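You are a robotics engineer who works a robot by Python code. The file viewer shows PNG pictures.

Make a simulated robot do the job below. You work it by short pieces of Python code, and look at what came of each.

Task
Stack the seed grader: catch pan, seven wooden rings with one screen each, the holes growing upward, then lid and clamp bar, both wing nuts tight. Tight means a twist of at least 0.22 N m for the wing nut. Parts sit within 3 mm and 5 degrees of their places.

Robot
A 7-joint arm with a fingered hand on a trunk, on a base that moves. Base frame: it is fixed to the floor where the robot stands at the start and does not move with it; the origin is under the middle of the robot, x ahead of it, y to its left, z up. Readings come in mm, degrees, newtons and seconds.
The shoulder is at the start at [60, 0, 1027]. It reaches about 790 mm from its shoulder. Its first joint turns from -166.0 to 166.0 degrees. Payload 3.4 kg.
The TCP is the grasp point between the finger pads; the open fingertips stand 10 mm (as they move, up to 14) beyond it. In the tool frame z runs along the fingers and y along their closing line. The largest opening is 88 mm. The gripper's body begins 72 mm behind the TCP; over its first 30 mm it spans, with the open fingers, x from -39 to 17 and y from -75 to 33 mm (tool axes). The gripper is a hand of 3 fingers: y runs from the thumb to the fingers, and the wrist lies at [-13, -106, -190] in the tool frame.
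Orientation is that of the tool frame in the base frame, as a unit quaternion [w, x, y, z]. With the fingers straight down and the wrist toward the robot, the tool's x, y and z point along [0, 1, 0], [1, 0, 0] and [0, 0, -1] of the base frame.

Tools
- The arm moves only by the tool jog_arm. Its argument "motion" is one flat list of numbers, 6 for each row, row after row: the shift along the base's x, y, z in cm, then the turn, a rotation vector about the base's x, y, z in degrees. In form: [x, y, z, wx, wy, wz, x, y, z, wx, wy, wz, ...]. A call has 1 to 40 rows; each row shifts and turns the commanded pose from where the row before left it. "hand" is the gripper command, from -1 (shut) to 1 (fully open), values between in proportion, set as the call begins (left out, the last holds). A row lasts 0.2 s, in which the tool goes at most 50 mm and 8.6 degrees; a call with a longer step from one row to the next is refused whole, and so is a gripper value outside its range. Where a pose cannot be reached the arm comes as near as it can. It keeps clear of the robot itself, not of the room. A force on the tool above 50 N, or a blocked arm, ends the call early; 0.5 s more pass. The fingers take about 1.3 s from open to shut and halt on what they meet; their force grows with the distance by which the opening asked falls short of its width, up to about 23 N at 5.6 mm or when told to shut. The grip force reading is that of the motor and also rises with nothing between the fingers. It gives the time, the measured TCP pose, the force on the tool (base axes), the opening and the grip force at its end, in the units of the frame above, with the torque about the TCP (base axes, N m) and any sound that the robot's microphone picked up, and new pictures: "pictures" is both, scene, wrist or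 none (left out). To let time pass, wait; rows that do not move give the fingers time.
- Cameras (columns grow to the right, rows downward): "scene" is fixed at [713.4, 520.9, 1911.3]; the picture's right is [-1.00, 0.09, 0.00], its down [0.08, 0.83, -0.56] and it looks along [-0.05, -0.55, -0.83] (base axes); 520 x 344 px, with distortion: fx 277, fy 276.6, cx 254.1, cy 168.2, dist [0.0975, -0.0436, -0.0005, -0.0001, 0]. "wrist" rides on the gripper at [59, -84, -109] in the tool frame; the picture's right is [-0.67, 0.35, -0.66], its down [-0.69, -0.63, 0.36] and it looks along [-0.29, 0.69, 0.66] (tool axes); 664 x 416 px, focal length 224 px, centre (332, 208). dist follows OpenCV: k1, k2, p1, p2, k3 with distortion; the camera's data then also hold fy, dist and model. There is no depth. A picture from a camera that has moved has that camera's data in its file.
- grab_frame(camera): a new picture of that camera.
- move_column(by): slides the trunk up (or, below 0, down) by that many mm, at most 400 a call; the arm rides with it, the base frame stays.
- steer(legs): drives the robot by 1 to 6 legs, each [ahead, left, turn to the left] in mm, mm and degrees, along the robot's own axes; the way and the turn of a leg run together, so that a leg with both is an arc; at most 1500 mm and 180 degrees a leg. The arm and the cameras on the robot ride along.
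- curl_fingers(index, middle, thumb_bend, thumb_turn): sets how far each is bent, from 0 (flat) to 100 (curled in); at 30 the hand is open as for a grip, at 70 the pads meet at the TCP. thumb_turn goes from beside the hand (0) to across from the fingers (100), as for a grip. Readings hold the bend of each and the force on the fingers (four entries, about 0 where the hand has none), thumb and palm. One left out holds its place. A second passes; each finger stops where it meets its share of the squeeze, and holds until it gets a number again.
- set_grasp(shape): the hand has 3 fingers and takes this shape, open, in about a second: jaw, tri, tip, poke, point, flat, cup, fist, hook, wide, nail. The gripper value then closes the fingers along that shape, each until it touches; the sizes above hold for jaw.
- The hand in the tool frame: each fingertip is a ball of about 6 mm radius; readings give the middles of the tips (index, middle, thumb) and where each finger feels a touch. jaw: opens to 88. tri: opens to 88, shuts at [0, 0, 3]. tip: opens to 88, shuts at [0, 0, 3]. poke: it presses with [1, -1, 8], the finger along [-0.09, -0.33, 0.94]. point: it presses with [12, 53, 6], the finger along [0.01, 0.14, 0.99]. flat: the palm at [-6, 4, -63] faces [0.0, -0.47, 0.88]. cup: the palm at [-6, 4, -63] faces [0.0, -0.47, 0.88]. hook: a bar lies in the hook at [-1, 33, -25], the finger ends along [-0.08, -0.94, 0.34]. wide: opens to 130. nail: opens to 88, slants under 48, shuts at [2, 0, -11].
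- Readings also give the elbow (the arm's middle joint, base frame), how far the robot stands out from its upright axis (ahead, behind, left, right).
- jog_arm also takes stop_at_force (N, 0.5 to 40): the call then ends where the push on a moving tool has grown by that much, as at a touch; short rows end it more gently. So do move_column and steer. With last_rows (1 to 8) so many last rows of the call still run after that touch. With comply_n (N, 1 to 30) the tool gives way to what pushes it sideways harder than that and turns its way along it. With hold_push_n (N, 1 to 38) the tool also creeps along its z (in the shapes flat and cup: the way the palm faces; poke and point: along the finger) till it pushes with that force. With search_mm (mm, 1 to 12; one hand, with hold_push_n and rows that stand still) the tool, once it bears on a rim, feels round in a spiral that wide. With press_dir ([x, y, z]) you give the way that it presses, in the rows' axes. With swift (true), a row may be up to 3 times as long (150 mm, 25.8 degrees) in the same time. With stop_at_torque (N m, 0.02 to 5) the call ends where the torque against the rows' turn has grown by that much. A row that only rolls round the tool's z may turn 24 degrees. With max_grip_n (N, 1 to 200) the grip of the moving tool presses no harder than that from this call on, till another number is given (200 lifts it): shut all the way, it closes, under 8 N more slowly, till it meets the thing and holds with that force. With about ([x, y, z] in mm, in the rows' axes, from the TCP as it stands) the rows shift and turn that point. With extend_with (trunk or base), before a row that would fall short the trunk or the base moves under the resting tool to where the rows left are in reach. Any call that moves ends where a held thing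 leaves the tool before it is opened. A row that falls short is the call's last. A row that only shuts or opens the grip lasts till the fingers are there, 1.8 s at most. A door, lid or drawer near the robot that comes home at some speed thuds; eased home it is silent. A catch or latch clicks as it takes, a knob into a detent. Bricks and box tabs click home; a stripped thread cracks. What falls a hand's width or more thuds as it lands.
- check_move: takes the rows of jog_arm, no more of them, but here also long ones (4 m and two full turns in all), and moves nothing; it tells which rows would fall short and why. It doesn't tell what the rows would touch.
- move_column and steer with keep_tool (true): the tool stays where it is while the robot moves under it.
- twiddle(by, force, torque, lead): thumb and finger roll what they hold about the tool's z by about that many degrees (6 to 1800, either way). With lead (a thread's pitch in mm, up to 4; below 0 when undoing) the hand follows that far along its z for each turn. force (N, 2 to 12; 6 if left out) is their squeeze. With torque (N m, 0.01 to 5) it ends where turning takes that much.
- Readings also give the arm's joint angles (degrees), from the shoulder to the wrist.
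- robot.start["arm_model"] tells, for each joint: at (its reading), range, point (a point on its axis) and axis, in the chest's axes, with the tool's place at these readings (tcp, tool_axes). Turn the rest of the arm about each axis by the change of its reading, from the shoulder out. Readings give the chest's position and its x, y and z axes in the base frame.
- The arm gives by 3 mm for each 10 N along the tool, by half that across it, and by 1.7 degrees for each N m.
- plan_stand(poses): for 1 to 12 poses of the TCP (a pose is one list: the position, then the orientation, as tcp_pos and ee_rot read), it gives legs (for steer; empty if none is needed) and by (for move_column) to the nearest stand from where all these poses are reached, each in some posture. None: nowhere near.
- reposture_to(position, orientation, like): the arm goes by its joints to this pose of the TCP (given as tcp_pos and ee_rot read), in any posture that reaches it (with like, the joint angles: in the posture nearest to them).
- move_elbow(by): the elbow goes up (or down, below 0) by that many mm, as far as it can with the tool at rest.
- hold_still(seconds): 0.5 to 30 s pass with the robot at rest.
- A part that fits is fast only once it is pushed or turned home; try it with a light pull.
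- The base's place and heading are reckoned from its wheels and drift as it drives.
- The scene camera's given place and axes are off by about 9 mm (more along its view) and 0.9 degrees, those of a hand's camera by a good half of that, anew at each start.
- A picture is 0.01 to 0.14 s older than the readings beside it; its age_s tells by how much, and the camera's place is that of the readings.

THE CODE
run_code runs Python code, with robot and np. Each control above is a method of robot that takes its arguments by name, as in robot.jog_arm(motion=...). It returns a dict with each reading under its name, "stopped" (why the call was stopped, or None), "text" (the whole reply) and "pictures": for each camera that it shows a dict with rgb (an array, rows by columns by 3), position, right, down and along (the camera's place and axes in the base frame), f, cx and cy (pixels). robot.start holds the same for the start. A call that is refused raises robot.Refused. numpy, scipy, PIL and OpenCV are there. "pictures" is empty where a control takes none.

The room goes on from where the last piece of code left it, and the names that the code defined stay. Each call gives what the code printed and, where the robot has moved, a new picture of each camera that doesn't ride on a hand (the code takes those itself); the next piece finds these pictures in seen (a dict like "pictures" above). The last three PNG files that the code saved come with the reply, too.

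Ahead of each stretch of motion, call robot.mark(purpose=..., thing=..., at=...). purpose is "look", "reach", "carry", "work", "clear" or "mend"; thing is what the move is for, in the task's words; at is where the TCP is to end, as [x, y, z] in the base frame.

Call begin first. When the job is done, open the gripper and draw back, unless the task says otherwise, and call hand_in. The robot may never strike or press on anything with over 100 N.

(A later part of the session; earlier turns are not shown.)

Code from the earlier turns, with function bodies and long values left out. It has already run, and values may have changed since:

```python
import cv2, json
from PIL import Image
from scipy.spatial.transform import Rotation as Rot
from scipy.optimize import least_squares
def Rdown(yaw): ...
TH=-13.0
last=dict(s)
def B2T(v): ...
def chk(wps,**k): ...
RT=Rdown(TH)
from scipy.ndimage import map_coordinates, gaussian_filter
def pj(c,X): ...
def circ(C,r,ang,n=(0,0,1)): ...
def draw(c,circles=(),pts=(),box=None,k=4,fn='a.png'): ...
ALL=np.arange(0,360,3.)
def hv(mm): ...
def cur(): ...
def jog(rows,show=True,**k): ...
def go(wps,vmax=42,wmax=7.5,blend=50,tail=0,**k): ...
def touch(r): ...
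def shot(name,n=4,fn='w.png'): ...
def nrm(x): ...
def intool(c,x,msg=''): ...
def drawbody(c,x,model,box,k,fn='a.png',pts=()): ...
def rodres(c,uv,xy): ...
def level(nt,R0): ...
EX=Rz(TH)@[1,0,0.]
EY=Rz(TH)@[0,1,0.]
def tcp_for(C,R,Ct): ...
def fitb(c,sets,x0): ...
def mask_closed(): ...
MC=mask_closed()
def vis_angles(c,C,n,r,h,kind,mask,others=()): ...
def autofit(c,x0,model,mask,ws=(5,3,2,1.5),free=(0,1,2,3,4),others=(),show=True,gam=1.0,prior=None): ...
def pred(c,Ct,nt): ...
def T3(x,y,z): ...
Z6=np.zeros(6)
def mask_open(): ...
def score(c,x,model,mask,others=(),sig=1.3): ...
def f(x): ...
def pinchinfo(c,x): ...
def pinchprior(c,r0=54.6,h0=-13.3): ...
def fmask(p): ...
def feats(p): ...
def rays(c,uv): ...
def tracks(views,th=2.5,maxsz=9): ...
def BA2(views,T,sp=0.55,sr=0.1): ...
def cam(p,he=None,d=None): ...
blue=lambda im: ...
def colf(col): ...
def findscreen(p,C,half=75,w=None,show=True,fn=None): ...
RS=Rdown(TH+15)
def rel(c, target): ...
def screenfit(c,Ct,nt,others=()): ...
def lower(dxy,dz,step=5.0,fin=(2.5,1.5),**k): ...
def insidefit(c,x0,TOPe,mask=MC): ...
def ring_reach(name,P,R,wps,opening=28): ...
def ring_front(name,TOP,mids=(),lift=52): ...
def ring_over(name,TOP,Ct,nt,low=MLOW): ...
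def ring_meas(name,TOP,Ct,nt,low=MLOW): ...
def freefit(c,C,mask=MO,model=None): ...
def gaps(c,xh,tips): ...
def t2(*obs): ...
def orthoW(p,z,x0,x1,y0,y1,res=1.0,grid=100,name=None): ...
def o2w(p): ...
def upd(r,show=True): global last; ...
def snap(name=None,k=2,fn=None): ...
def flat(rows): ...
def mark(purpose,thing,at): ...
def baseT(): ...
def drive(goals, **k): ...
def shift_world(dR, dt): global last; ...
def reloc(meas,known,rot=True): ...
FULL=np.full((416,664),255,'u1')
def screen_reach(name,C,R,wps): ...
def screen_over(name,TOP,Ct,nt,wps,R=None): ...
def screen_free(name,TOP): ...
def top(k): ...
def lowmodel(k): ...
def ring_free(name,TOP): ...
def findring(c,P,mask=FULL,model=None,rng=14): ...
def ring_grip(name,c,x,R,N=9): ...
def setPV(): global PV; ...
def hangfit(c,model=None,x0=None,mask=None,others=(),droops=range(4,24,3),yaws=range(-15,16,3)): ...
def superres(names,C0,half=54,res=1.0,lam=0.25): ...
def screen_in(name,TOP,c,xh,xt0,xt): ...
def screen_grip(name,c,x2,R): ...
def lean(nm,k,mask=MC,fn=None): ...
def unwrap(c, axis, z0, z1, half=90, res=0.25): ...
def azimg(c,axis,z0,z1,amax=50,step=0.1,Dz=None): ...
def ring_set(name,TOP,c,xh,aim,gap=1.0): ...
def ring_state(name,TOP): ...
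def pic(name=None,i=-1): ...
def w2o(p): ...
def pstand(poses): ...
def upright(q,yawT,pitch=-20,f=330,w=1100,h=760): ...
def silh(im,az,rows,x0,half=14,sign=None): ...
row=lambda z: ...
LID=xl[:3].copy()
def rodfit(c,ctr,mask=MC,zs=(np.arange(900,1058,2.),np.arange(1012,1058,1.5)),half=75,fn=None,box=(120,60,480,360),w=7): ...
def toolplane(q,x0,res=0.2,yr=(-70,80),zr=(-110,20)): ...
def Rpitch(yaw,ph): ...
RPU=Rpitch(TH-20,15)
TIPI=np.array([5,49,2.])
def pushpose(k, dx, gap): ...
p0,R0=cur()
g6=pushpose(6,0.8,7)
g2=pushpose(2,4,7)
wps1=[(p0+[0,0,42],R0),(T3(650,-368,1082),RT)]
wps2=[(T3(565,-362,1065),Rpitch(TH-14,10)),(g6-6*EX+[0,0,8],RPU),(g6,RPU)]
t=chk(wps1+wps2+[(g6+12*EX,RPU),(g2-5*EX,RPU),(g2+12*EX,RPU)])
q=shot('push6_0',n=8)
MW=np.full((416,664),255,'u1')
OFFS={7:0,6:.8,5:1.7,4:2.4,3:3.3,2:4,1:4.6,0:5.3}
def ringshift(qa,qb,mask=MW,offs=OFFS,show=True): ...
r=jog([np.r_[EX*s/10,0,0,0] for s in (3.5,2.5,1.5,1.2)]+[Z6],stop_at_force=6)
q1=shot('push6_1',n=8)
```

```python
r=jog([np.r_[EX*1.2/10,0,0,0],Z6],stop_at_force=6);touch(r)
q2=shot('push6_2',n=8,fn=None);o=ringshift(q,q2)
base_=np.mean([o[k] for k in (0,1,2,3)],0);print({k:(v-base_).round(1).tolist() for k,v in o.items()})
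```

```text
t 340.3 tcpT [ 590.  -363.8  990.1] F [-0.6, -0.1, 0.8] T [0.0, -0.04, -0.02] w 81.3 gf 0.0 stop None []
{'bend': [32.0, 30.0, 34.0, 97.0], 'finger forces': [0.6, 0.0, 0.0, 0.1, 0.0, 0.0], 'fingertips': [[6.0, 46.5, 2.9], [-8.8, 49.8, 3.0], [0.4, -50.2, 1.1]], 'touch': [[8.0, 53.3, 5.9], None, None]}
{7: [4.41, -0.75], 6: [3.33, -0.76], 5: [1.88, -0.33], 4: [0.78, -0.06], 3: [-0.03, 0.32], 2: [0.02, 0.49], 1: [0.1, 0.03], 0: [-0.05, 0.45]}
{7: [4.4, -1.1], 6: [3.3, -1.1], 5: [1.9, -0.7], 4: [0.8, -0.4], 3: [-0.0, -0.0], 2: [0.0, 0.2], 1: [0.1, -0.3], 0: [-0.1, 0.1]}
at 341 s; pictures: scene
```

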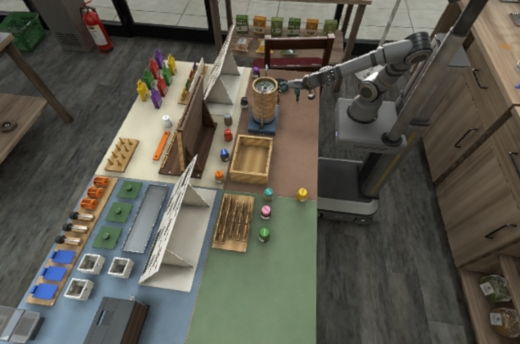

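```python
def refine(qa,qb,mask=MW,keep=(0,1)):
    """camera of qb re-estimated against qa from the static scene"""
    ca,cb=cam(qa),cam(qb)
    m=mask.copy()
    hull=cv2.convexHull(np.round(np.vstack([pj(ca,circ(top(7),66,ALL)),pj(ca,circ(top(0),66,ALL))])).astype('i4'));cv2.fillPoly(m,[hull],0)
    cv2.fillPoly(m,[np.array([(410,135),(664,190),(664,416),(410,416)],'i4')],0);m=cv2.erode(m,np.ones((13,13),'u1'))
    g0,g1=[cv2.cvtColor(c_['rgb'].astype('u1'),cv2.COLOR_RGB2GRAY) for c_ in(ca,cb)]
    p0=cv2.goodFeaturesToTrack(g0,400,0.01,6,mask=m);p1,st,_=cv2.calcOpticalFlowPyrLK(g0,g1,p0,None,winSize=(11,11),maxLevel=3)
    pb,st2,_=cv2.calcOpticalFlowPyrLK(g1,g0,p1,None,winSize=(11,11),maxLevel=3)
    ok=(st[:,0]>0)&(np.linalg.norm(pb-p0,axis=2)[:,0]<0.15);p0,p1=p0[ok,0].astype(float),p1[ok,0].astype(float)
    ray=lambda c,uv:(lambda v:v/np.linalg.norm(v,axis=1)[:,None])(np.c_[(uv[:,0]-c['cx'])/c['f'],(uv[:,1]-c['cy'])/c['f'],np.ones(len(uv))]@np.array([c['right'],c['down'],c['along']]))
    ra=ray(ca,p0);rb=ray(cb,p1);t0=cb['position']-ca['position']
    # depth priors: things on the table, or far
    d=np.where(ra[:,2]<-0.3,(ca['position'][2]-830)/np.maximum(-ra[:,2],.05),2500.);sig=np.where(ra[:,2]<-0.3,0.12/d,1/1500.)
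    def f(x):
        R=Rot.from_rotvec(x[:3]).as_matrix();t=t0+x[3:6];rho=1/d+sig*x[6:]
        v=ra-rho[:,None]*t;v/=np.linalg.norm(v,axis=1)[:,None]
        return np.r_[((v-rb@R.T)*224/0.12).ravel(),x[6:],x[3:6]/1.0]
    rr=least_squares(f,np.zeros(6+len(d)),loss='cauchy',f_scale=1.5)
    x=rr.x;print(len(d),'pts rot',np.degrees(x[:3]).round(3),'dt',B2T(x[3:6]).round(2),'med',np.median(abs(rr.fun[:3*len(d)])).round(2))
    R=Rot.from_rotvec(x[:3]).as_matrix();c=dict(cb);c['position']=cb['position']+x[3:6]
    for a in('right','down','along'): c[a]=R@cb[a]
    return c
_cam0=cam
def ringshift2(qa,qb,**k):
    global cam
    cb=refine(qa,qb);ca=_cam0(qa)
    try:
        cam=lambda p:ca if p is qa else cb
        o=ringshift(qa,qb,show=False,**k)
    finally: cam=_cam0
    print({k:v.round(1).tolist() for k,v in o.items()});return o
o1=ringshift2(q,q1);o2=ringshift2(q,q2)
```

```text
214 pts rot [ 0.03  0.02 -0.03] dt [1.11 0.06 0.11] med 0.15
{7: [2.4, 0.4], 6: [2.5, 0.2], 5: [1.5, 0.2], 4: [1.0, 0.2], 3: [0.6, 0.5], 2: [0.6, 0.4], 1: [0.8, -0.1], 0: [0.7, 0.3]}
230 pts rot [-0.04  0.01 -0.01] dt [ 0.62 -0.28 -0.57] med 0.21
{7: [3.3, -0.5], 6: [2.8, -0.8], 5: [1.8, -0.4], 4: [0.8, -0.2], 3: [0.1, 0.2], 2: [0.2, 0.3], 1: [0.4, -0.2], 0: [0.2, 0.1]}
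at 341 s; pictures: none, as the robot has not moved
```

```python
p0,R0=cur()
mark('work','wooden ring 2',p0+[0,0,-96]+3.5*EX)
r=go([(p0-7*EX+[0,0,-4],RPU),(p0-7*EX+[0,0,-90],RPU),(p0-5*EX+[0,0,-96],RPU)],vmax=30,blend=6);touch(r)
qa=shot('push2_0',n=8)
O2={7:2.9,6:3.5,5:3.3,4:3,3:3.3,2:4,1:4.6,0:5.3}
r=jog([np.r_[(EX+0.08*EY)*s/10,0,0,0] for s in (3.5,2.2,1.4,0.9)]+[Z6],stop_at_force=8);touch(r)
qb=shot('push2_1',n=8);o=ringshift2(qa,qb,offs=O2)
```

```text
t 342.7 tcpT [ 585.6 -363.4  892.8] F [-0.1, -0.2, -0.3] T [0.0, -0.02, 0.02] w 81.5 gf 0.1 stop None []
  err [ 0.82 -0.92 -1.11] [ 0.05 -0.18 -0.02] joints [70.8, -41.2, 90.6, 143.5, -45.5, -2.1, 100.3] chest z 1026.5
{'bend': [30.0, 30.0, 34.0, 97.0], 'finger forces': [0.0, 0.1, 0.0, 0.0, 0.0, 0.0], 'fingertips': [[5.3, 48.3, 3.6], [-8.8, 49.8, 3.0], [0.3, -51.7, 0.6]]}
t 345.5 tcpT [ 593.  -362.6  893.2] F [-1.8, 0.7, -0.9] T [0.02, -0.01, -0.01] w 81.2 gf 0.0 stop None []
{'bend': [32.0, 30.0, 34.0, 97.0], 'finger forces': [1.3, 0.0, 0.0, 0.1, 0.1, 0.0], 'fingertips': [[4.8, 47.4, 3.3], [-8.8, 49.8, 3.0], [-0.3, -50.1, 1.3]], 'touch': [[8.5, 53.3, 6.0], None, None]}
84 pts rot [-0.07 -0.    0.01] dt [0.26 0.55 0.28] med 0.23
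{7: [4.0, 0.5], 6: [3.9, -1.5], 5: [12.8, -2.7], 4: [1.2, 0.1], 3: [2.2, 0.5], 2: [2.6, 0.2], 1: [2.0, -0.8], 0: [0.3, -0.1]}
at 346 s; pictures: scene, w.png
```

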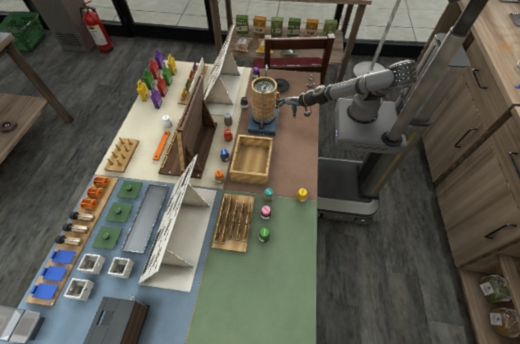

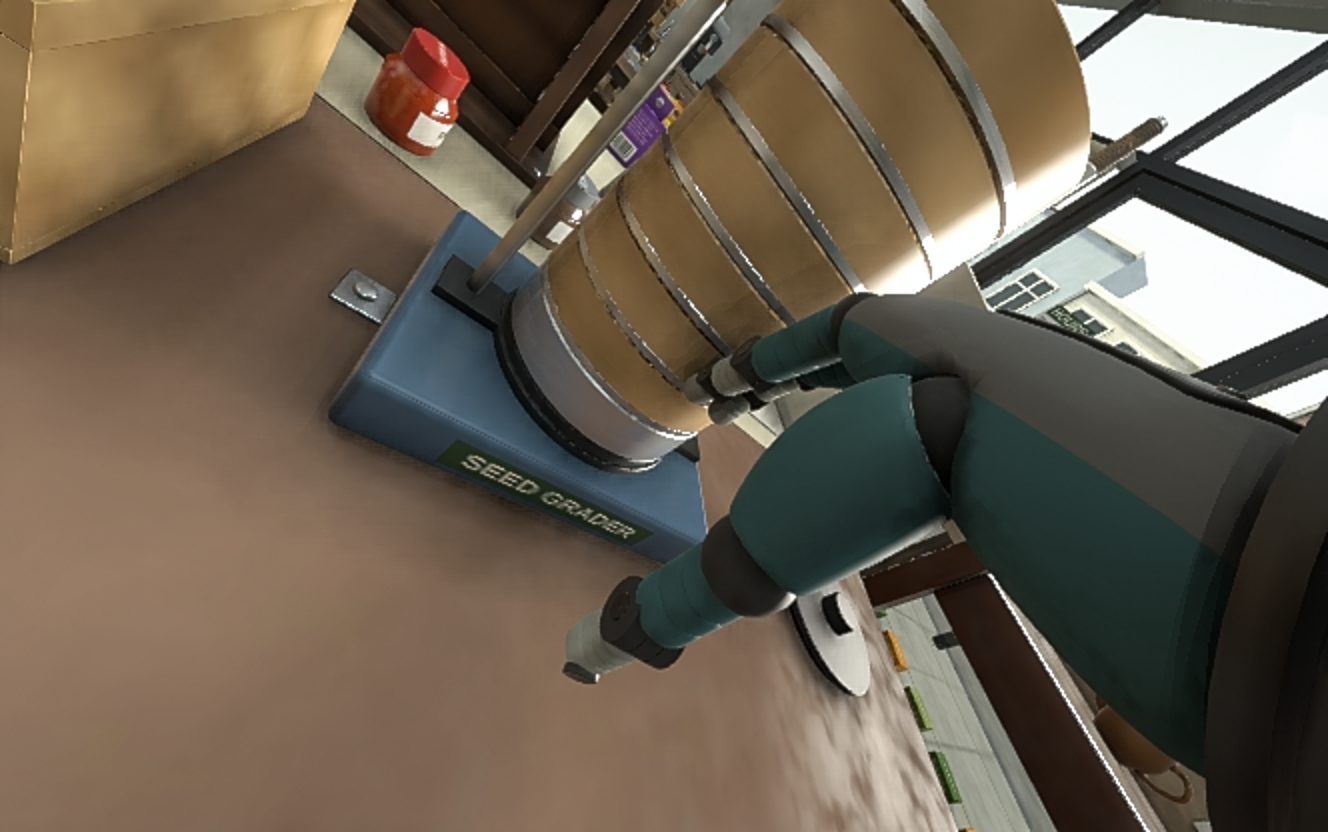

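```python
p0,R0=cur()
name='lid'
RL=Rdown(TH+15)
hov=np.r_[LID[:2],862]+RL@[1.5,0,0]
wps=[(p0-22*EX+[0,0,6],RPU),(T3(585,-560,915),Rdown(TH+3)),(hov+[0,0,15]-8*EX,RL),(hov,RL)]
t=chk(wps+[(hov-[0,0,42],RL)]);assert 'every row' in t
mark('reach','lid',hov-[0,0,42])
r=go(wps,vmax=36,blend=25,hand=hv(54))
q=shot('lid_hover',n=6);c=cam(q);print(r['fingertips'])
```

```text
12 rows: every row is in reach
fingertips at the last pose, as now bent (base frame): [[483.0, -786.0, 818.0], [484.0, -800.0, 817.0], [384.0, -795.0, 819.0]]
t 346.7 tcpT [ 574.4 -383.2  901.9] F [0.3, 0.3, 0.5] T [0.01, 0.0, 0.0] w 53.8 gf 0.0 stop None []
  err [ -4.08 283.91  39.9 ] [ -3.5  -12.81 -32.38] joints [66.8, -35.4, 81.5, 146.9, -49.7, -3.8, 94.3] chest z 1026.5
[[5.6, 34.2, 2.7], [-9.5, 33.5, 3.6], [0.9, -34.1, 1.5]]
at 347 s; pictures: scene, w.png
```

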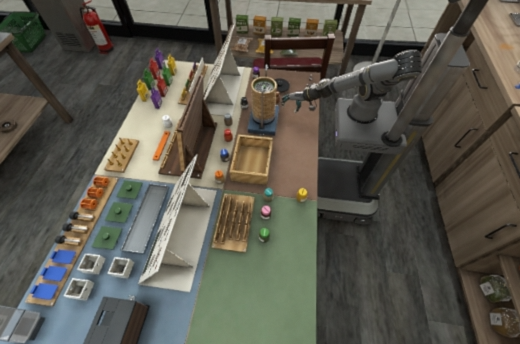

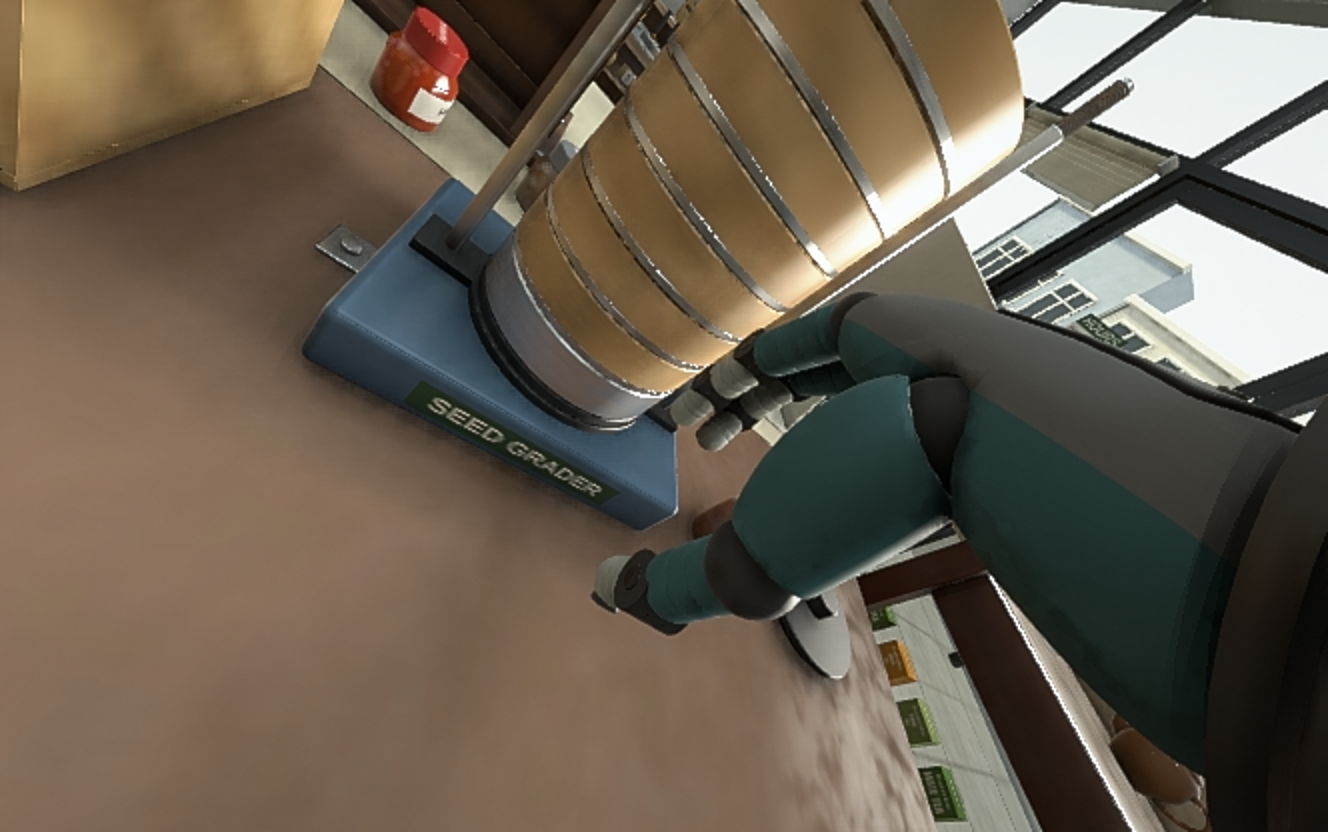

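```python
print(r['text'])
print(robot.start['arm_model'])
```

```text
time_s: 346.7
tcp_pos: [429.1, -509.3, 901.9]
ee_rot: [0.1, 0.862, 0.494, 0.055]
contact_force: [0.3, 0.3, 0.5]
torque: [0.01, 0.0, 0.0]
grip_width: 53.8
grasp_force: 0.0
shape: jaw
bend: [45.0, 45.0, 46.0, 99.0]
finger forces: [0.0, 0.0, 0.0, 0.1, 0.0, 0.0]
fingertips: [[5.6, 34.2, 2.7], [-9.5, 33.5, 3.6], [0.9, -34.1, 1.5]]
joint angles: [66.8, -35.4, 81.5, 146.9, -49.7, -3.8, 94.3]
elbow: [76.1, -321.3, 1242.0]
out of reach, approached as far as the arm can: row 3 (row 3: joint 4 at its end (1 is at the shoulder); short by 35.0 mm and 5.0 degrees)
joints allow a turn about the tool's z of: [200.0, 0.0]
trunk travel left (down, up): [-500.0, 90.0]
robot x, y, heading: [7.6, -457.5, -13.0]
stands out: [469.0, 274.0, 279.0, 270.0]
chest position: [7.5, -456.4, 1026.5]
chest axes: [[0.9744, -0.2248, 0.0006], [0.2248, 0.9744, -0.0009], [-0.0004, 0.001, 1.0]]
{'at': [-19.23, -26.55, -52.05, 78.29, -0.16, 87.25, -35.62], 'range': [[-164.0, 164.0], [-84.0, 118.0], [-147.0, 147.0], [2.0, 147.0], [-164.0, 164.0], [-115.0, 115.0], [-172.0, 172.0]], 'point': [[60.8, -0.1, -153.2], [60.9, -0.2, 0.3], [28.0, -11.7, 70.2], [-22.1, -57.8, 242.7], [25.8, -116.6, 315.5], [168.9, -239.5, 410.6], [211.0, -239.5, 354.6]], 'axis': [[-0.0009, 0.0001, -1.0], [-0.3293, 0.9442, 0.0004], [-0.4212, -0.1473, 0.8949], [0.4638, 0.8129, 0.3521], [0.6777, -0.5816, 0.45], [0.4654, 0.813, 0.3499], [0.6011, -0.0002, -0.7992]], 'slides': [False, False, False, False, False, False, False], 'tcp': [274.6, -226.9, 220.7], 'tool_axes': [[0.0, 1.0, -0.0003], [1.0, 0.0, -0.0009], [-0.0009, -0.0003, -1.0]]}
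at 347 s; pictures: none, as the robot has not moved
```

```python
wps=[(T3(588,-430,922),Rpitch(TH-12,3)),(T3(600,-570,920),Rdown(TH+3)),(hov+[0,0,15]-8*EX,RL),(hov,RL)]
t=chk(wps+[(hov-[0,0,42],RL)]);assert 'every row' in t
r=go(wps,vmax=36,blend=25);print([l for l in r['text'].split('\n') if 'reach' in l])
q=shot('lid_hover',n=6);c=cam(q);print(r['fingertips'])
```

```text
11 rows: every row is in reach
fingertips at the last pose, as now bent (base frame): [[467.0, -788.0, 817.0], [469.0, -802.0, 817.0], [400.0, -795.0, 818.0]]
t 349.8 tcpT [ 642.7 -660.1  863.4] F [0.5, -0.5, -0.5] T [-0.01, 0.0, 0.01] w 53.5 gf 0.2 stop None []
  err [ 0.16 -1.3   1.4 ] [-0.24 -0.08  0.28] joints [21.8, 34.6, -21.8, 97.5, 65.7, 45.5, -100.1] chest z 1027.0
[]
[[5.6, 34.2, 2.7], [-9.1, 34.0, 2.9], [0.9, -34.1, 1.5]]
at 350 s; pictures: scene, w.png
```

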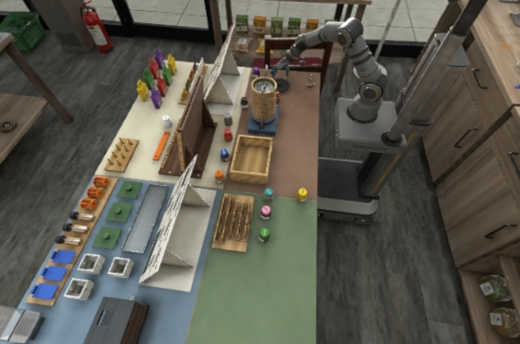

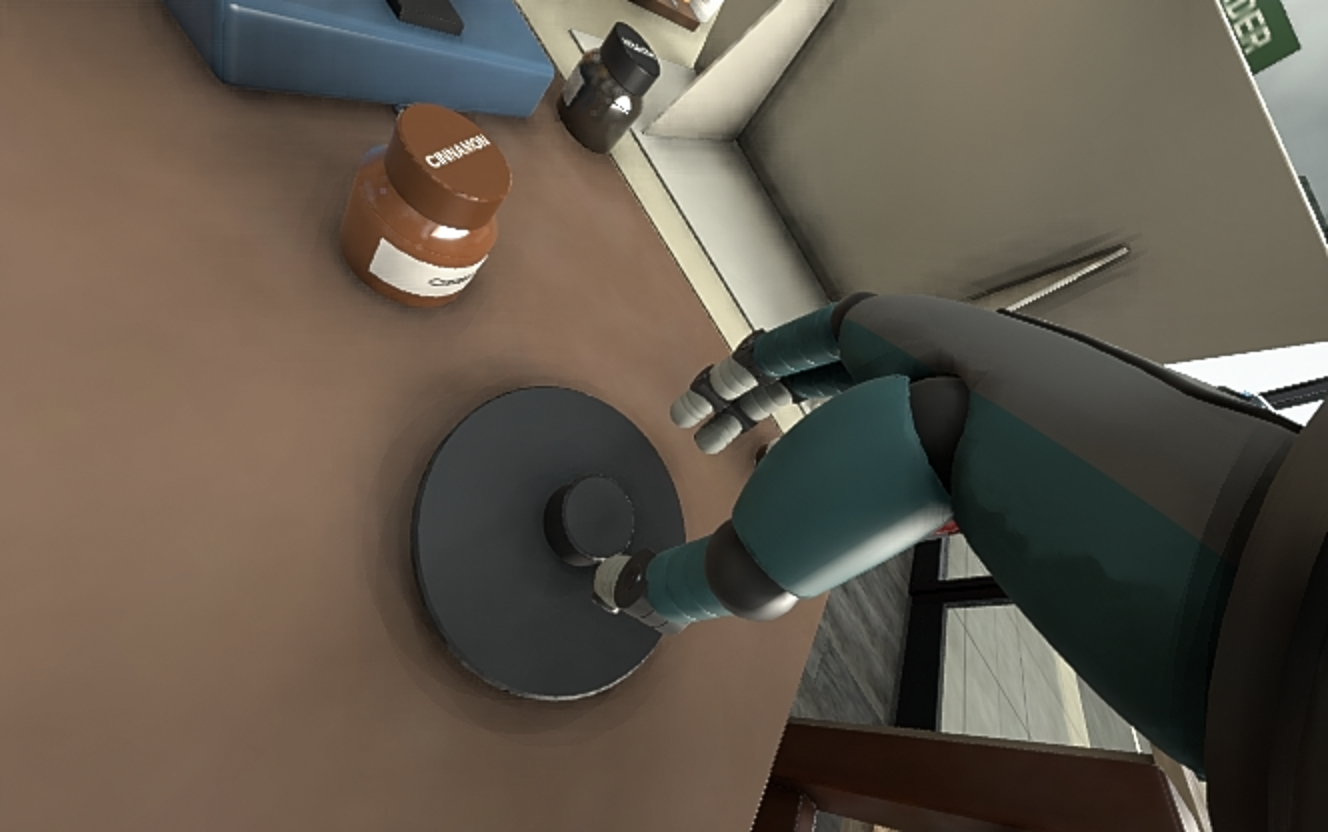

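```python
def bright(c,g=0.45):
    d=dict(c);d['rgb']=((c['rgb']/255.)**g*255);return d
cb=bright(c)
mk=MW.copy();cv2.fillPoly(mk,[np.array([(293,275),(330,268),(360,250),(360,325),(300,312)],'i4')],0)
for th in (3,4,5):
    xl,E=autofit(cb,np.r_[LID[:2],810,0,0],[(58,0,'far'),(58,-th,'out')],mk,ws=(5,3,2,1.5),free=(0,1,2))
best=[]
for rk in np.arange(14,17.1,.5):
    for hk in np.arange(9,18.1,.5):
        best.append((score(cb,xl,[(rk,hk,'all'),(rk,0,'out')],mk,(),0.6),rk,hk))
print(sorted(best)[-4:])
_,rk,hk=max(best)
cc=dict(cb);cc['rgb']=cb['rgb'].astype('u1')
draw(cc,[(xl[:3],58),(xl[:3]+[0,0,hk],rk),(xl[:3],rk)],E,(195,180,355,360),6,'a.png')
print(B2T(xl[:3]))
```

```text
C [ 476.5  -788.12  809.97] tilt [0. 0.] | tool C [-0.59 -1.33 52.29] droop 0.0 side -0.2 med 0.10 n 98 inl 0.93
C [ 476.73 -788.24  809.76] tilt [0. 0.] | tool C [-0.71 -1.1  52.5 ] droop 0.0 side -0.2 med 0.12 n 97 inl 0.95
C [ 476.99 -788.37  809.53] tilt [0. 0.] | tool C [-0.84 -0.85 52.73] droop 0.0 side -0.2 med 0.18 n 100 inl 0.94
[(np.float64(38.80284516508366), np.float64(16.0), np.float64(14.5)), (np.float64(39.12507934059169), np.float64(15.5), np.float64(13.5)), (np.float64(39.602226020086576), np.float64(15.5), np.float64(14.5)), (np.float64(39.93554931352139), np.float64(15.5), np.float64(14.0))]
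[ 642.11 -660.86  809.53]
at 350 s; pictures: a.png
```

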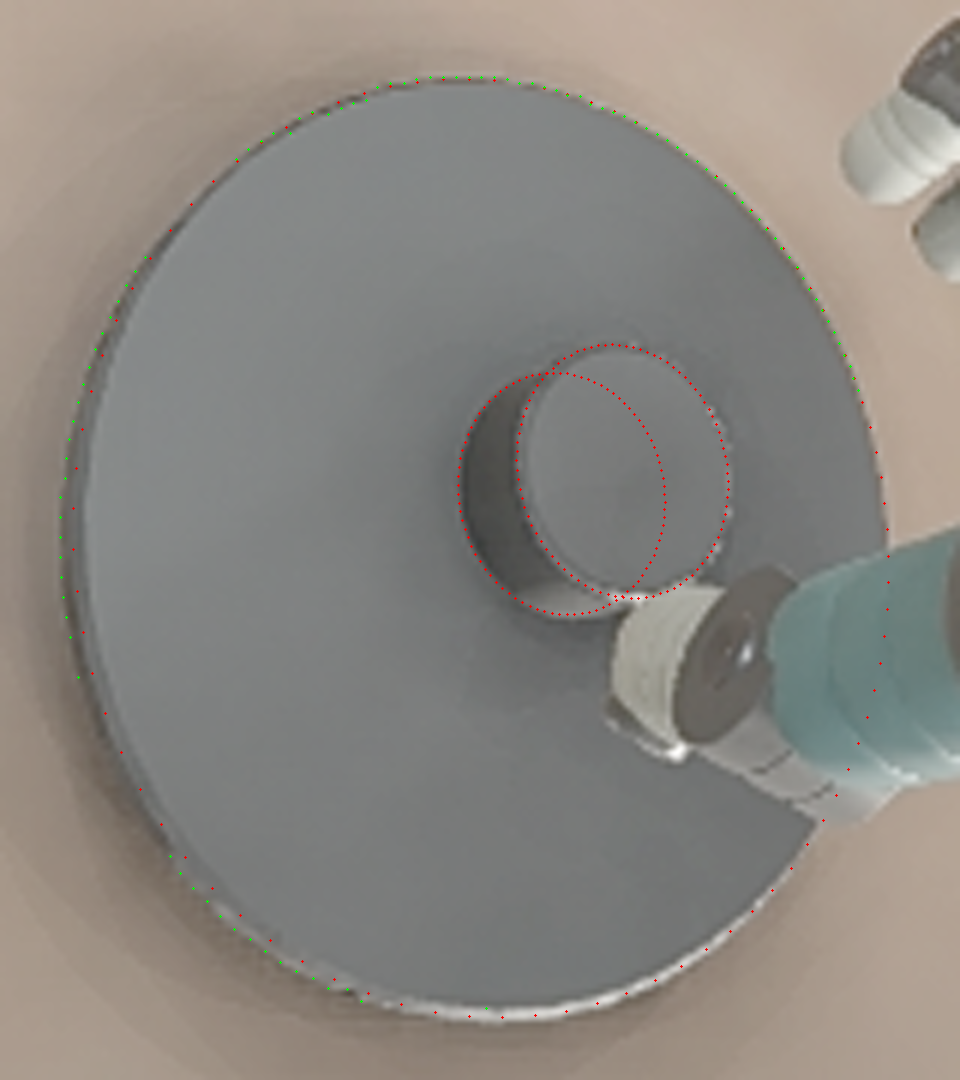

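```python
xl[2]=809.9
gL=rel(c,xl[:3]+RL@[1.5,0.3,0]+[0,0,10.8])
go([(gL,RL)],vmax=16)
r=jog([Z6,Z6,Z6],hand=-1,max_grip_n=10);touch(r)
q=shot('lid_grip',fn=None);c=cam(q)
MLID=[(58,0,'far'),(58,-5,'out')]
xg,E=autofit(bright(c),xl,MLID,MC,ws=(4,3,2,1.5),free=(0,1,2));Ct,nt=intool(c,xg)
assert min(r['finger forces'][k] for k in(0,1,4))>0.8 and r['finger forces'][4]>4
p0,R0=cur()
RS=Rdown(TH+36);side=T3(625,-600,1085)
wps=[(p0+[0,0,70],R0),(side,RS)]
t=chk(wps);assert 'every row' in t
mark('carry','lid',top(7)+[0,0,16])
r=go(wps,vmax=36,blend=40);touch(r)
q=shot('side2',n=8);c=cam(q)
```

```text
t 351.2 tcpT [ 642.2 -657.2  821.8] F [-0.8, 1.0, 1.7] T [-0.01, -0.03, 0.0] w 53.5 gf 0.0 stop None []
  err [0.85 1.67 0.87] [-0.24 -0.08  0.28] joints [24.3, 39.3, -18.3, 98.3, 71.3, 42.1, -107.1] chest z 1027.0
t 352.6 tcpT [ 642.2 -657.1  822. ] F [0.8, -0.3, 0.9] T [-0.01, -0.01, 0.04] w 26.9 gf 9.1 stop None []
{'bend': [59.0, 58.0, 56.0, 100.0], 'finger forces': [0.4, 1.7, 0.0, 0.0, 1.0, 0.1], 'fingertips': [[5.1, 18.5, 3.2], [-8.4, 18.7, 2.6], [0.4, -22.1, 2.6]], 'touch': [[3.7, 14.7, 5.1], [-7.1, 15.2, 6.3], [-0.4, -19.4, 3.8]]}
C [ 477.47 -788.98  810.23] tilt [0. 0.] | tool C [-3.8  -0.6  11.39] droop 0.1 side -0.3 med 0.17 n 115 inl 0.90
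C [ 477.47 -788.98  810.23] tilt [0. 0.] | tool C [-3.8  -0.6  11.39] droop 0.1 side -0.3 
Traceback (most recent call last):
  File "code141", line 8, in <module>
    assert min(r['finger forces'][k] for k in(0,1,4))>0.8 and r['finger forces'][4]>4
           ^^^^^^^^^^^^^^^^^^^^^^^^^^^^^^^^^^^^^^^^^^^^^^^^^^^^^^^^^^^^^^^^^^^^^^^^^^
AssertionError
at 353 s; pictures: scene
```

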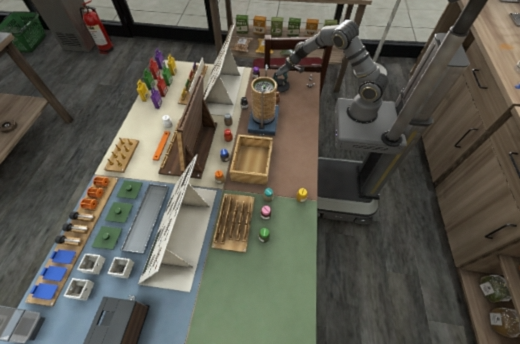

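```python
r=jog([Z6,Z6,Z6]);touch(r)
assert min(r['finger forces'][k] for k in(0,1,4))>0.8 and r['finger forces'][4]>4
p0,R0=cur()
RS=Rdown(TH+36);side=T3(625,-600,1085)
wps=[(p0+[0,0,70],R0),(side,RS)]
t=chk(wps);assert 'every row' in t
mark('carry','lid',top(7)+[0,0,16])
r=go(wps,vmax=36,blend=40);touch(r)
q=shot('side2',n=8);c=cam(q)
```

```text
t 353.3 tcpT [ 642.  -657.2  822.1] F [0.0, -0.1, 1.6] T [0.03, -0.01, -0.01] w 25.3 gf 6.7 stop None []
{'bend': [60.0, 59.0, 57.0, 100.0], 'finger forces': [6.1, 2.6, 0.0, 0.0, 6.5, 0.0], 'fingertips': [[4.7, 16.4, 2.8], [-9.4, 17.9, 3.0], [0.1, -20.7, 2.4]], 'touch': [[5.5, 13.7, 5.2], [-8.4, 14.8, 3.0], [0.2, -16.8, 2.7]]}
9 rows: every row is in reach
fingertips at the last pose, as now bent (base frame): [[443.0, -722.0, 1081.0], [450.0, -734.0, 1081.0], [411.0, -741.0, 1082.0]]
t 355.8 tcpT [ 626.5 -600.8 1085.5] F [0.3, -0.3, -1.2] T [0.0, -0.02, -0.02] w 23.6 gf 9.5 stop None []
  err [ 1.3  -1.15  0.5 ] [-0.19  0.13 -0.31] joints [17.8, 16.8, -23.2, 79.2, 43.2, 78.1, -82.0] chest z 1027.0
{'bend': [60.0, 59.0, 58.0, 100.0], 'finger forces': [5.2, 3.9, 0.0, 0.0, 8.5, 0.0], 'fingertips': [[4.7, 16.4, 2.8], [-9.4, 17.9, 3.0], [-0.4, -20.4, 2.4]], 'touch': [[3.1, 13.8, 3.2], [-8.0, 15.7, 3.1], [-0.6, -15.9, 3.4]]}
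at 356 s; pictures: scene, w.png
```

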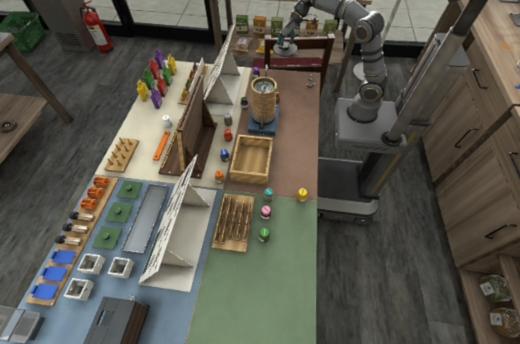

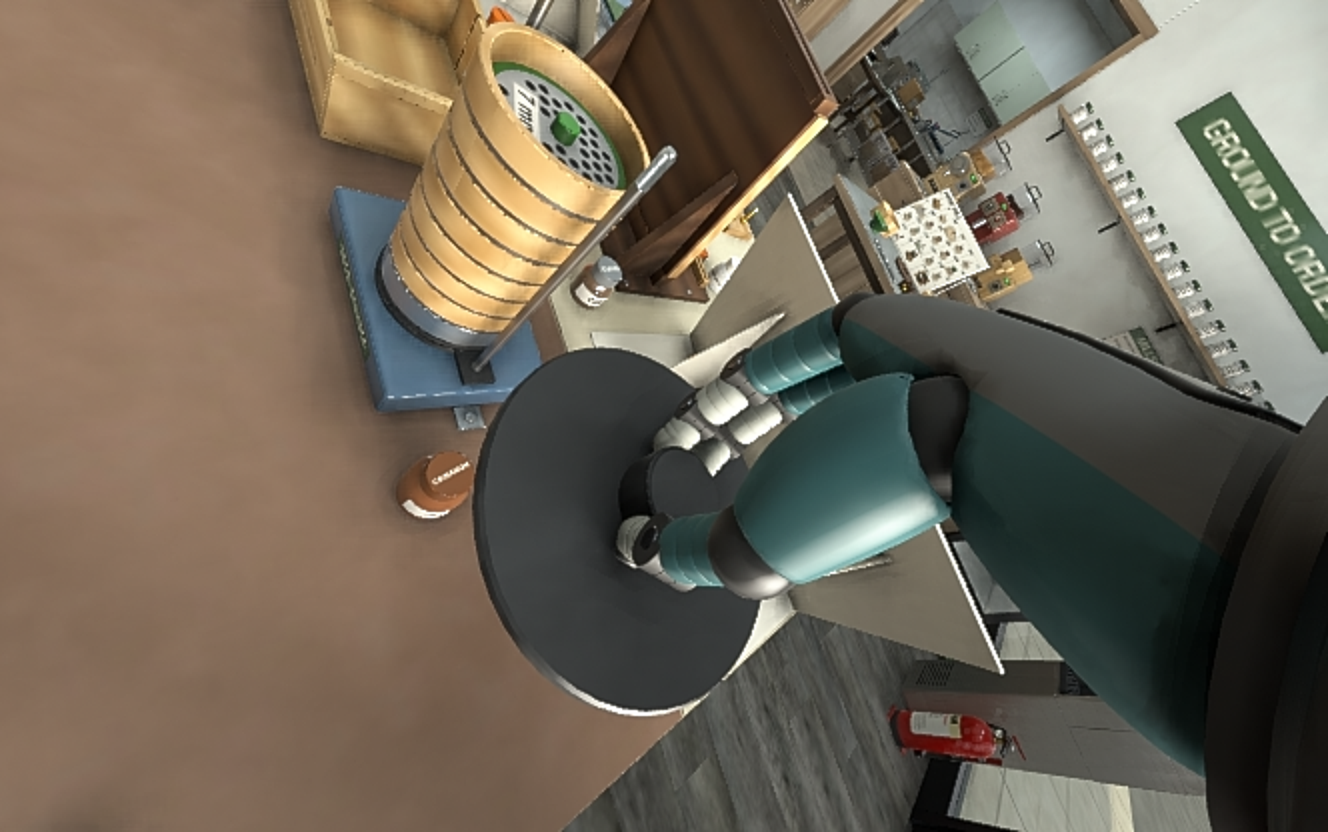

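```python
def lidfit(c,Ct,nt,mask=MC,ws=(4,3,2,1.5,1.2),free=(0,1,2,3,4)):
    return autofit(bright(c),pred(c,Ct,nt),MLID+[(15.7,0,'out')],mask,ws=ws,free=free)
xh,E=lidfit(c,Ct,nt);Ct,nt=intool(c,xh)
cc=dict(c);cc['rgb']=bright(c)['rgb'].astype('u1');drawbody(cc,xh,[(58,0),(16,14)],(225,165,400,365),5,'b.png',E)
r7=findring(c,top(7)+5*EX,FULL,model=[(57.8,0,'all'),(51.8,0,'near'),(52.6,0,'far')],rng=6);print(B2T(r7),B2T(c['position']))
im,az,zs,D=azimg(c,r7,790,1110,amax=17,step=0.03)
Image.fromarray(im).save('a.png');print(D,np.radians(.03)*D)
for k in range(7,-1,-1):
    print(k,np.round(silh(im,az,(row(870+24*k-3),row(870+24*k-19)),int(567-np.degrees(np.arcsin(58/D))/.03),12),1))
```

```text
C [ 476.44 -730.22 1074.13] tilt [ 0.37 -0.09] | tool C [-5.09 -0.19 11.41] droop 0.2 side -0.3 med 0.21 n 175 inl 0.91
C [ 476.44 -730.22 1074.13] tilt [ 0.37 -0.09] | tool C [-5.09 -0.19 11.41] droop 0.2 side -0.3 
C [ 606.1  -515.99 1038.  ] tilt [0. 0.] | tool C [142.32 202.31  47.17] droop -0.1 side -0.1 med 0.64 n 279 inl 0.59
[ 706.64 -366.42 1038.  ] [ 524.54 -602.82 1184.46]
298.40580067599956 0.1562449118653834
7 [197.9   2.7]
6 [200.3   3.9]
5 [200.6  10.5]
4 [197.6   7.4]
3 [191.9   7.5]
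2 [193.9   5.9]
1 [188.8   4.6]
0 [183.8   6.4]
at 356 s; pictures: b.png, a.png
```

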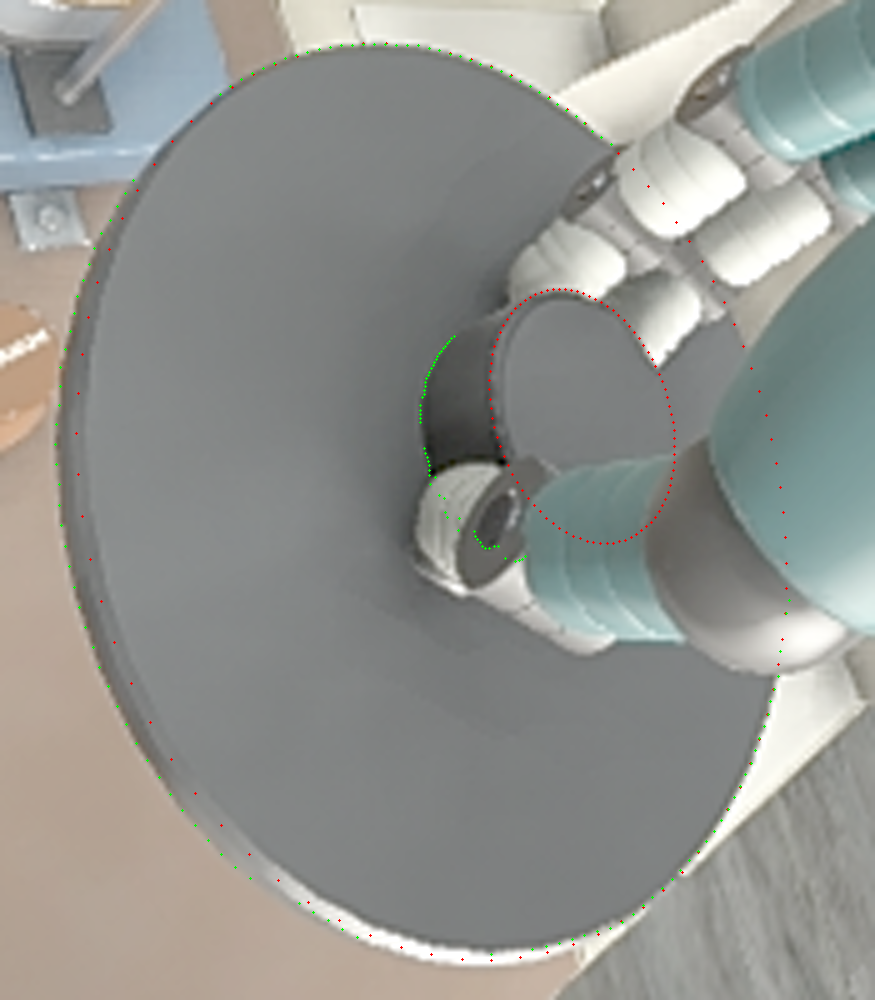

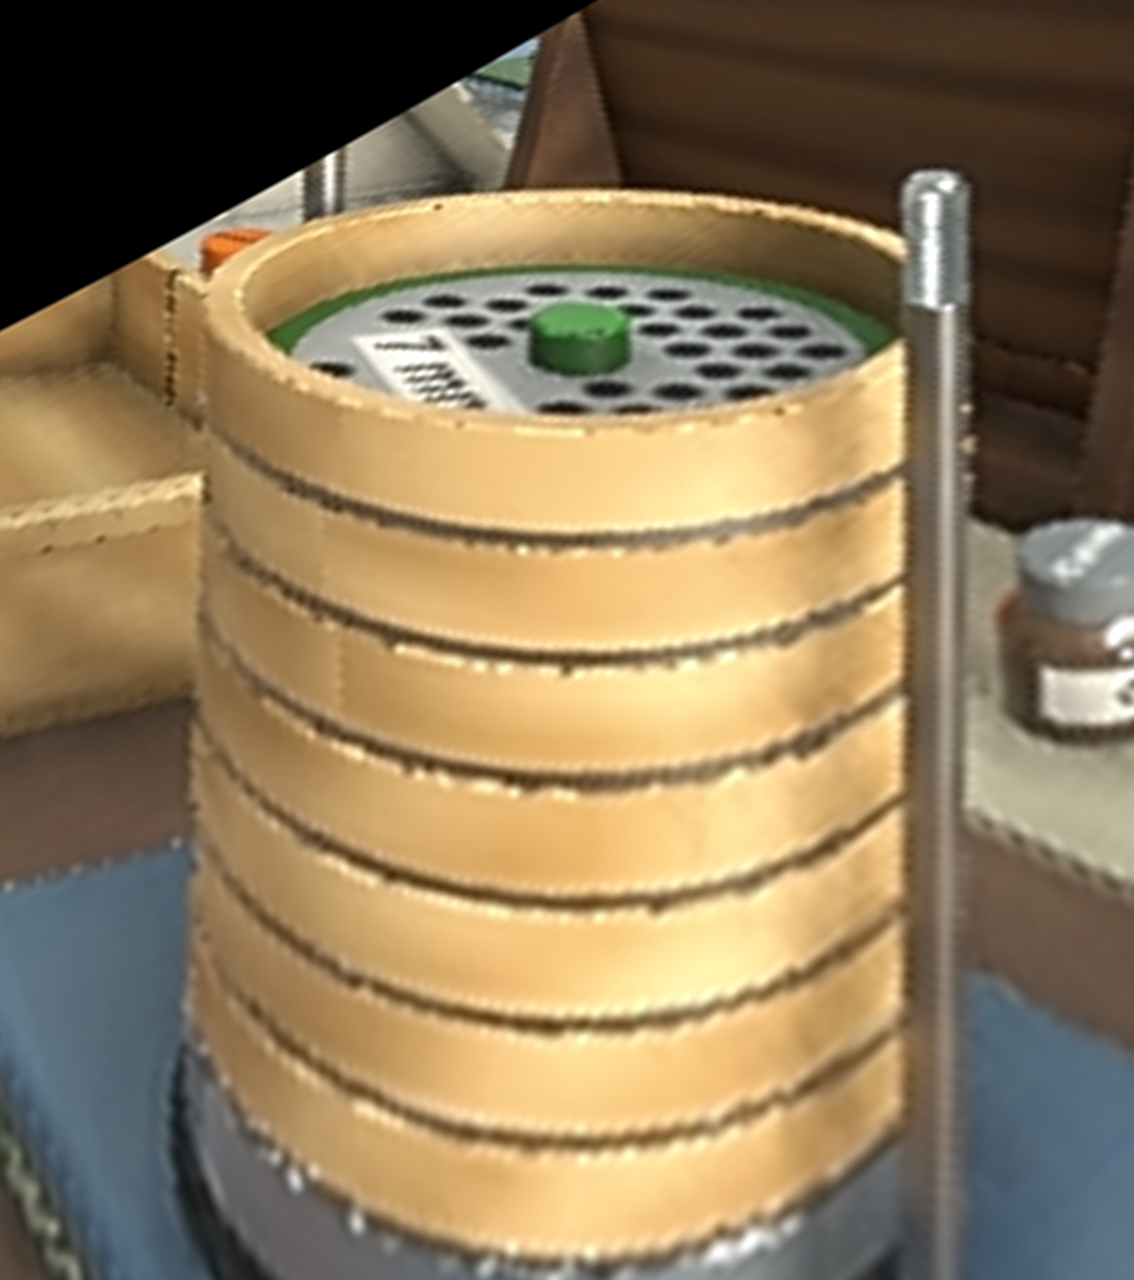

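```python
AXM=T3(702.2,-375.2,0)[:2]   # rods' midpoint
TOPL=np.r_[AXM+[0.5,-0.8],1038+5+16]
hov=tcp_for(TOPL,RT,Ct)
wps=[(T3(603,-450,1085),Rdown(TH+12)),(T3(625,-372,1080),RT),(hov,RT)]
t=chk(wps+[(hov-[0,0,18],RT)]);assert 'every row' in t
r=go(wps,vmax=32,blend=30);touch(r)
q=shot('lid_over',n=8);c=cam(q)
xh,E=lidfit(c,Ct,nt);Ct,nt=intool(c,xh);oth=[(xh[:3],nrm(xh),59.5,-5,0)]
xt0,E2=autofit(c,np.r_[TOPL[:2],1038,0,0],[(57.8,0,'all'),(51.8,0,'near'),(58,-20.3,'out')],MC,ws=(5,3,2,1.5),free=(0,1),others=oth)
xt,E2=autofit(c,xt0,[(57.8,0,'all'),(51.8,0,'near'),(58,-20.3,'out')],MC,ws=(2,1.5),free=(0,1,2),others=oth)
m,res_,obs=rodfit(c,AXM,half=74,zs=(np.arange(1000,1058,2.),np.arange(1036,1058,1.)))
print('rods',B2T(m),res_,'ring-rods',B2T(xt0[:2]-m),B2T(xt[:2]-m),'lid-rods',B2T(xh[:2]-m))
draw(c,[(xh[:3],58,nrm(xh)),(xt[:3],57.8)],E+E2+obs,(190,100,460,380),4,'a.png')
```

```text
10 rows: every row is in reach
fingertips at the last pose, as now bent (base frame): [[573.0, -525.0, 1048.0], [572.0, -539.0, 1048.0], [537.0, -522.0, 1048.0]]
t 358.7 tcpT [ 702.4 -370.3 1069.6] F [0.0, 0.7, -1.2] T [0.02, -0.03, 0.03] w 23.8 gf 10.2 stop None []
  err [-0.57  0.61 -0.81] [ 0.16 -0.02  0.35] joints [1.2, 9.0, 8.4, 91.0, -7.0, 43.5, 9.7] chest z 1027.0
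{'bend': [61.0, 59.0, 58.0, 100.0], 'finger forces': [5.1, 3.5, 0.1, 0.0, 8.0, 0.0], 'fingertips': [[4.7, 16.4, 2.8], [-9.4, 17.9, 3.0], [1.0, -19.6, 3.3]], 'touch': [[3.3, 12.7, 3.2], [-7.9, 13.6, 2.4], [0.9, -15.7, 2.9]]}
C [ 600.18 -523.38 1058.41] tilt [-0.31 -0.5 ] | tool C [-4.91 -0.06 11.8 ] droop -0.2 side -0.3 med 0.31 n 175 inl 0.82
C [ 600.18 -523.38 1058.41] tilt [-0.31 -0.5 ] | tool C [-4.91 -0.06 11.8 ] droop -0.2 side -0.3 
C [ 602.22 -524.01 1038.  ] tilt [0. 0.] | tool C [-5.14  2.07 32.22] droop -0.0 side 0.2 med 0.52 n 78 inl 0.65
C [ 602.31 -524.36 1037.14] tilt [0. 0.] | tool C [-5.47  2.24 33.07] droop -0.0 side 0.2 med 0.48 n 80 inl 0.68
rods [ 702.03 -374.37] 0.08712582274621639 ring-rods [ 2.63 -0.73] [ 2.79 -1.05] lid-rods [ 0.5  -0.58]
at 359 s; pictures: scene, w.png, a.png
```

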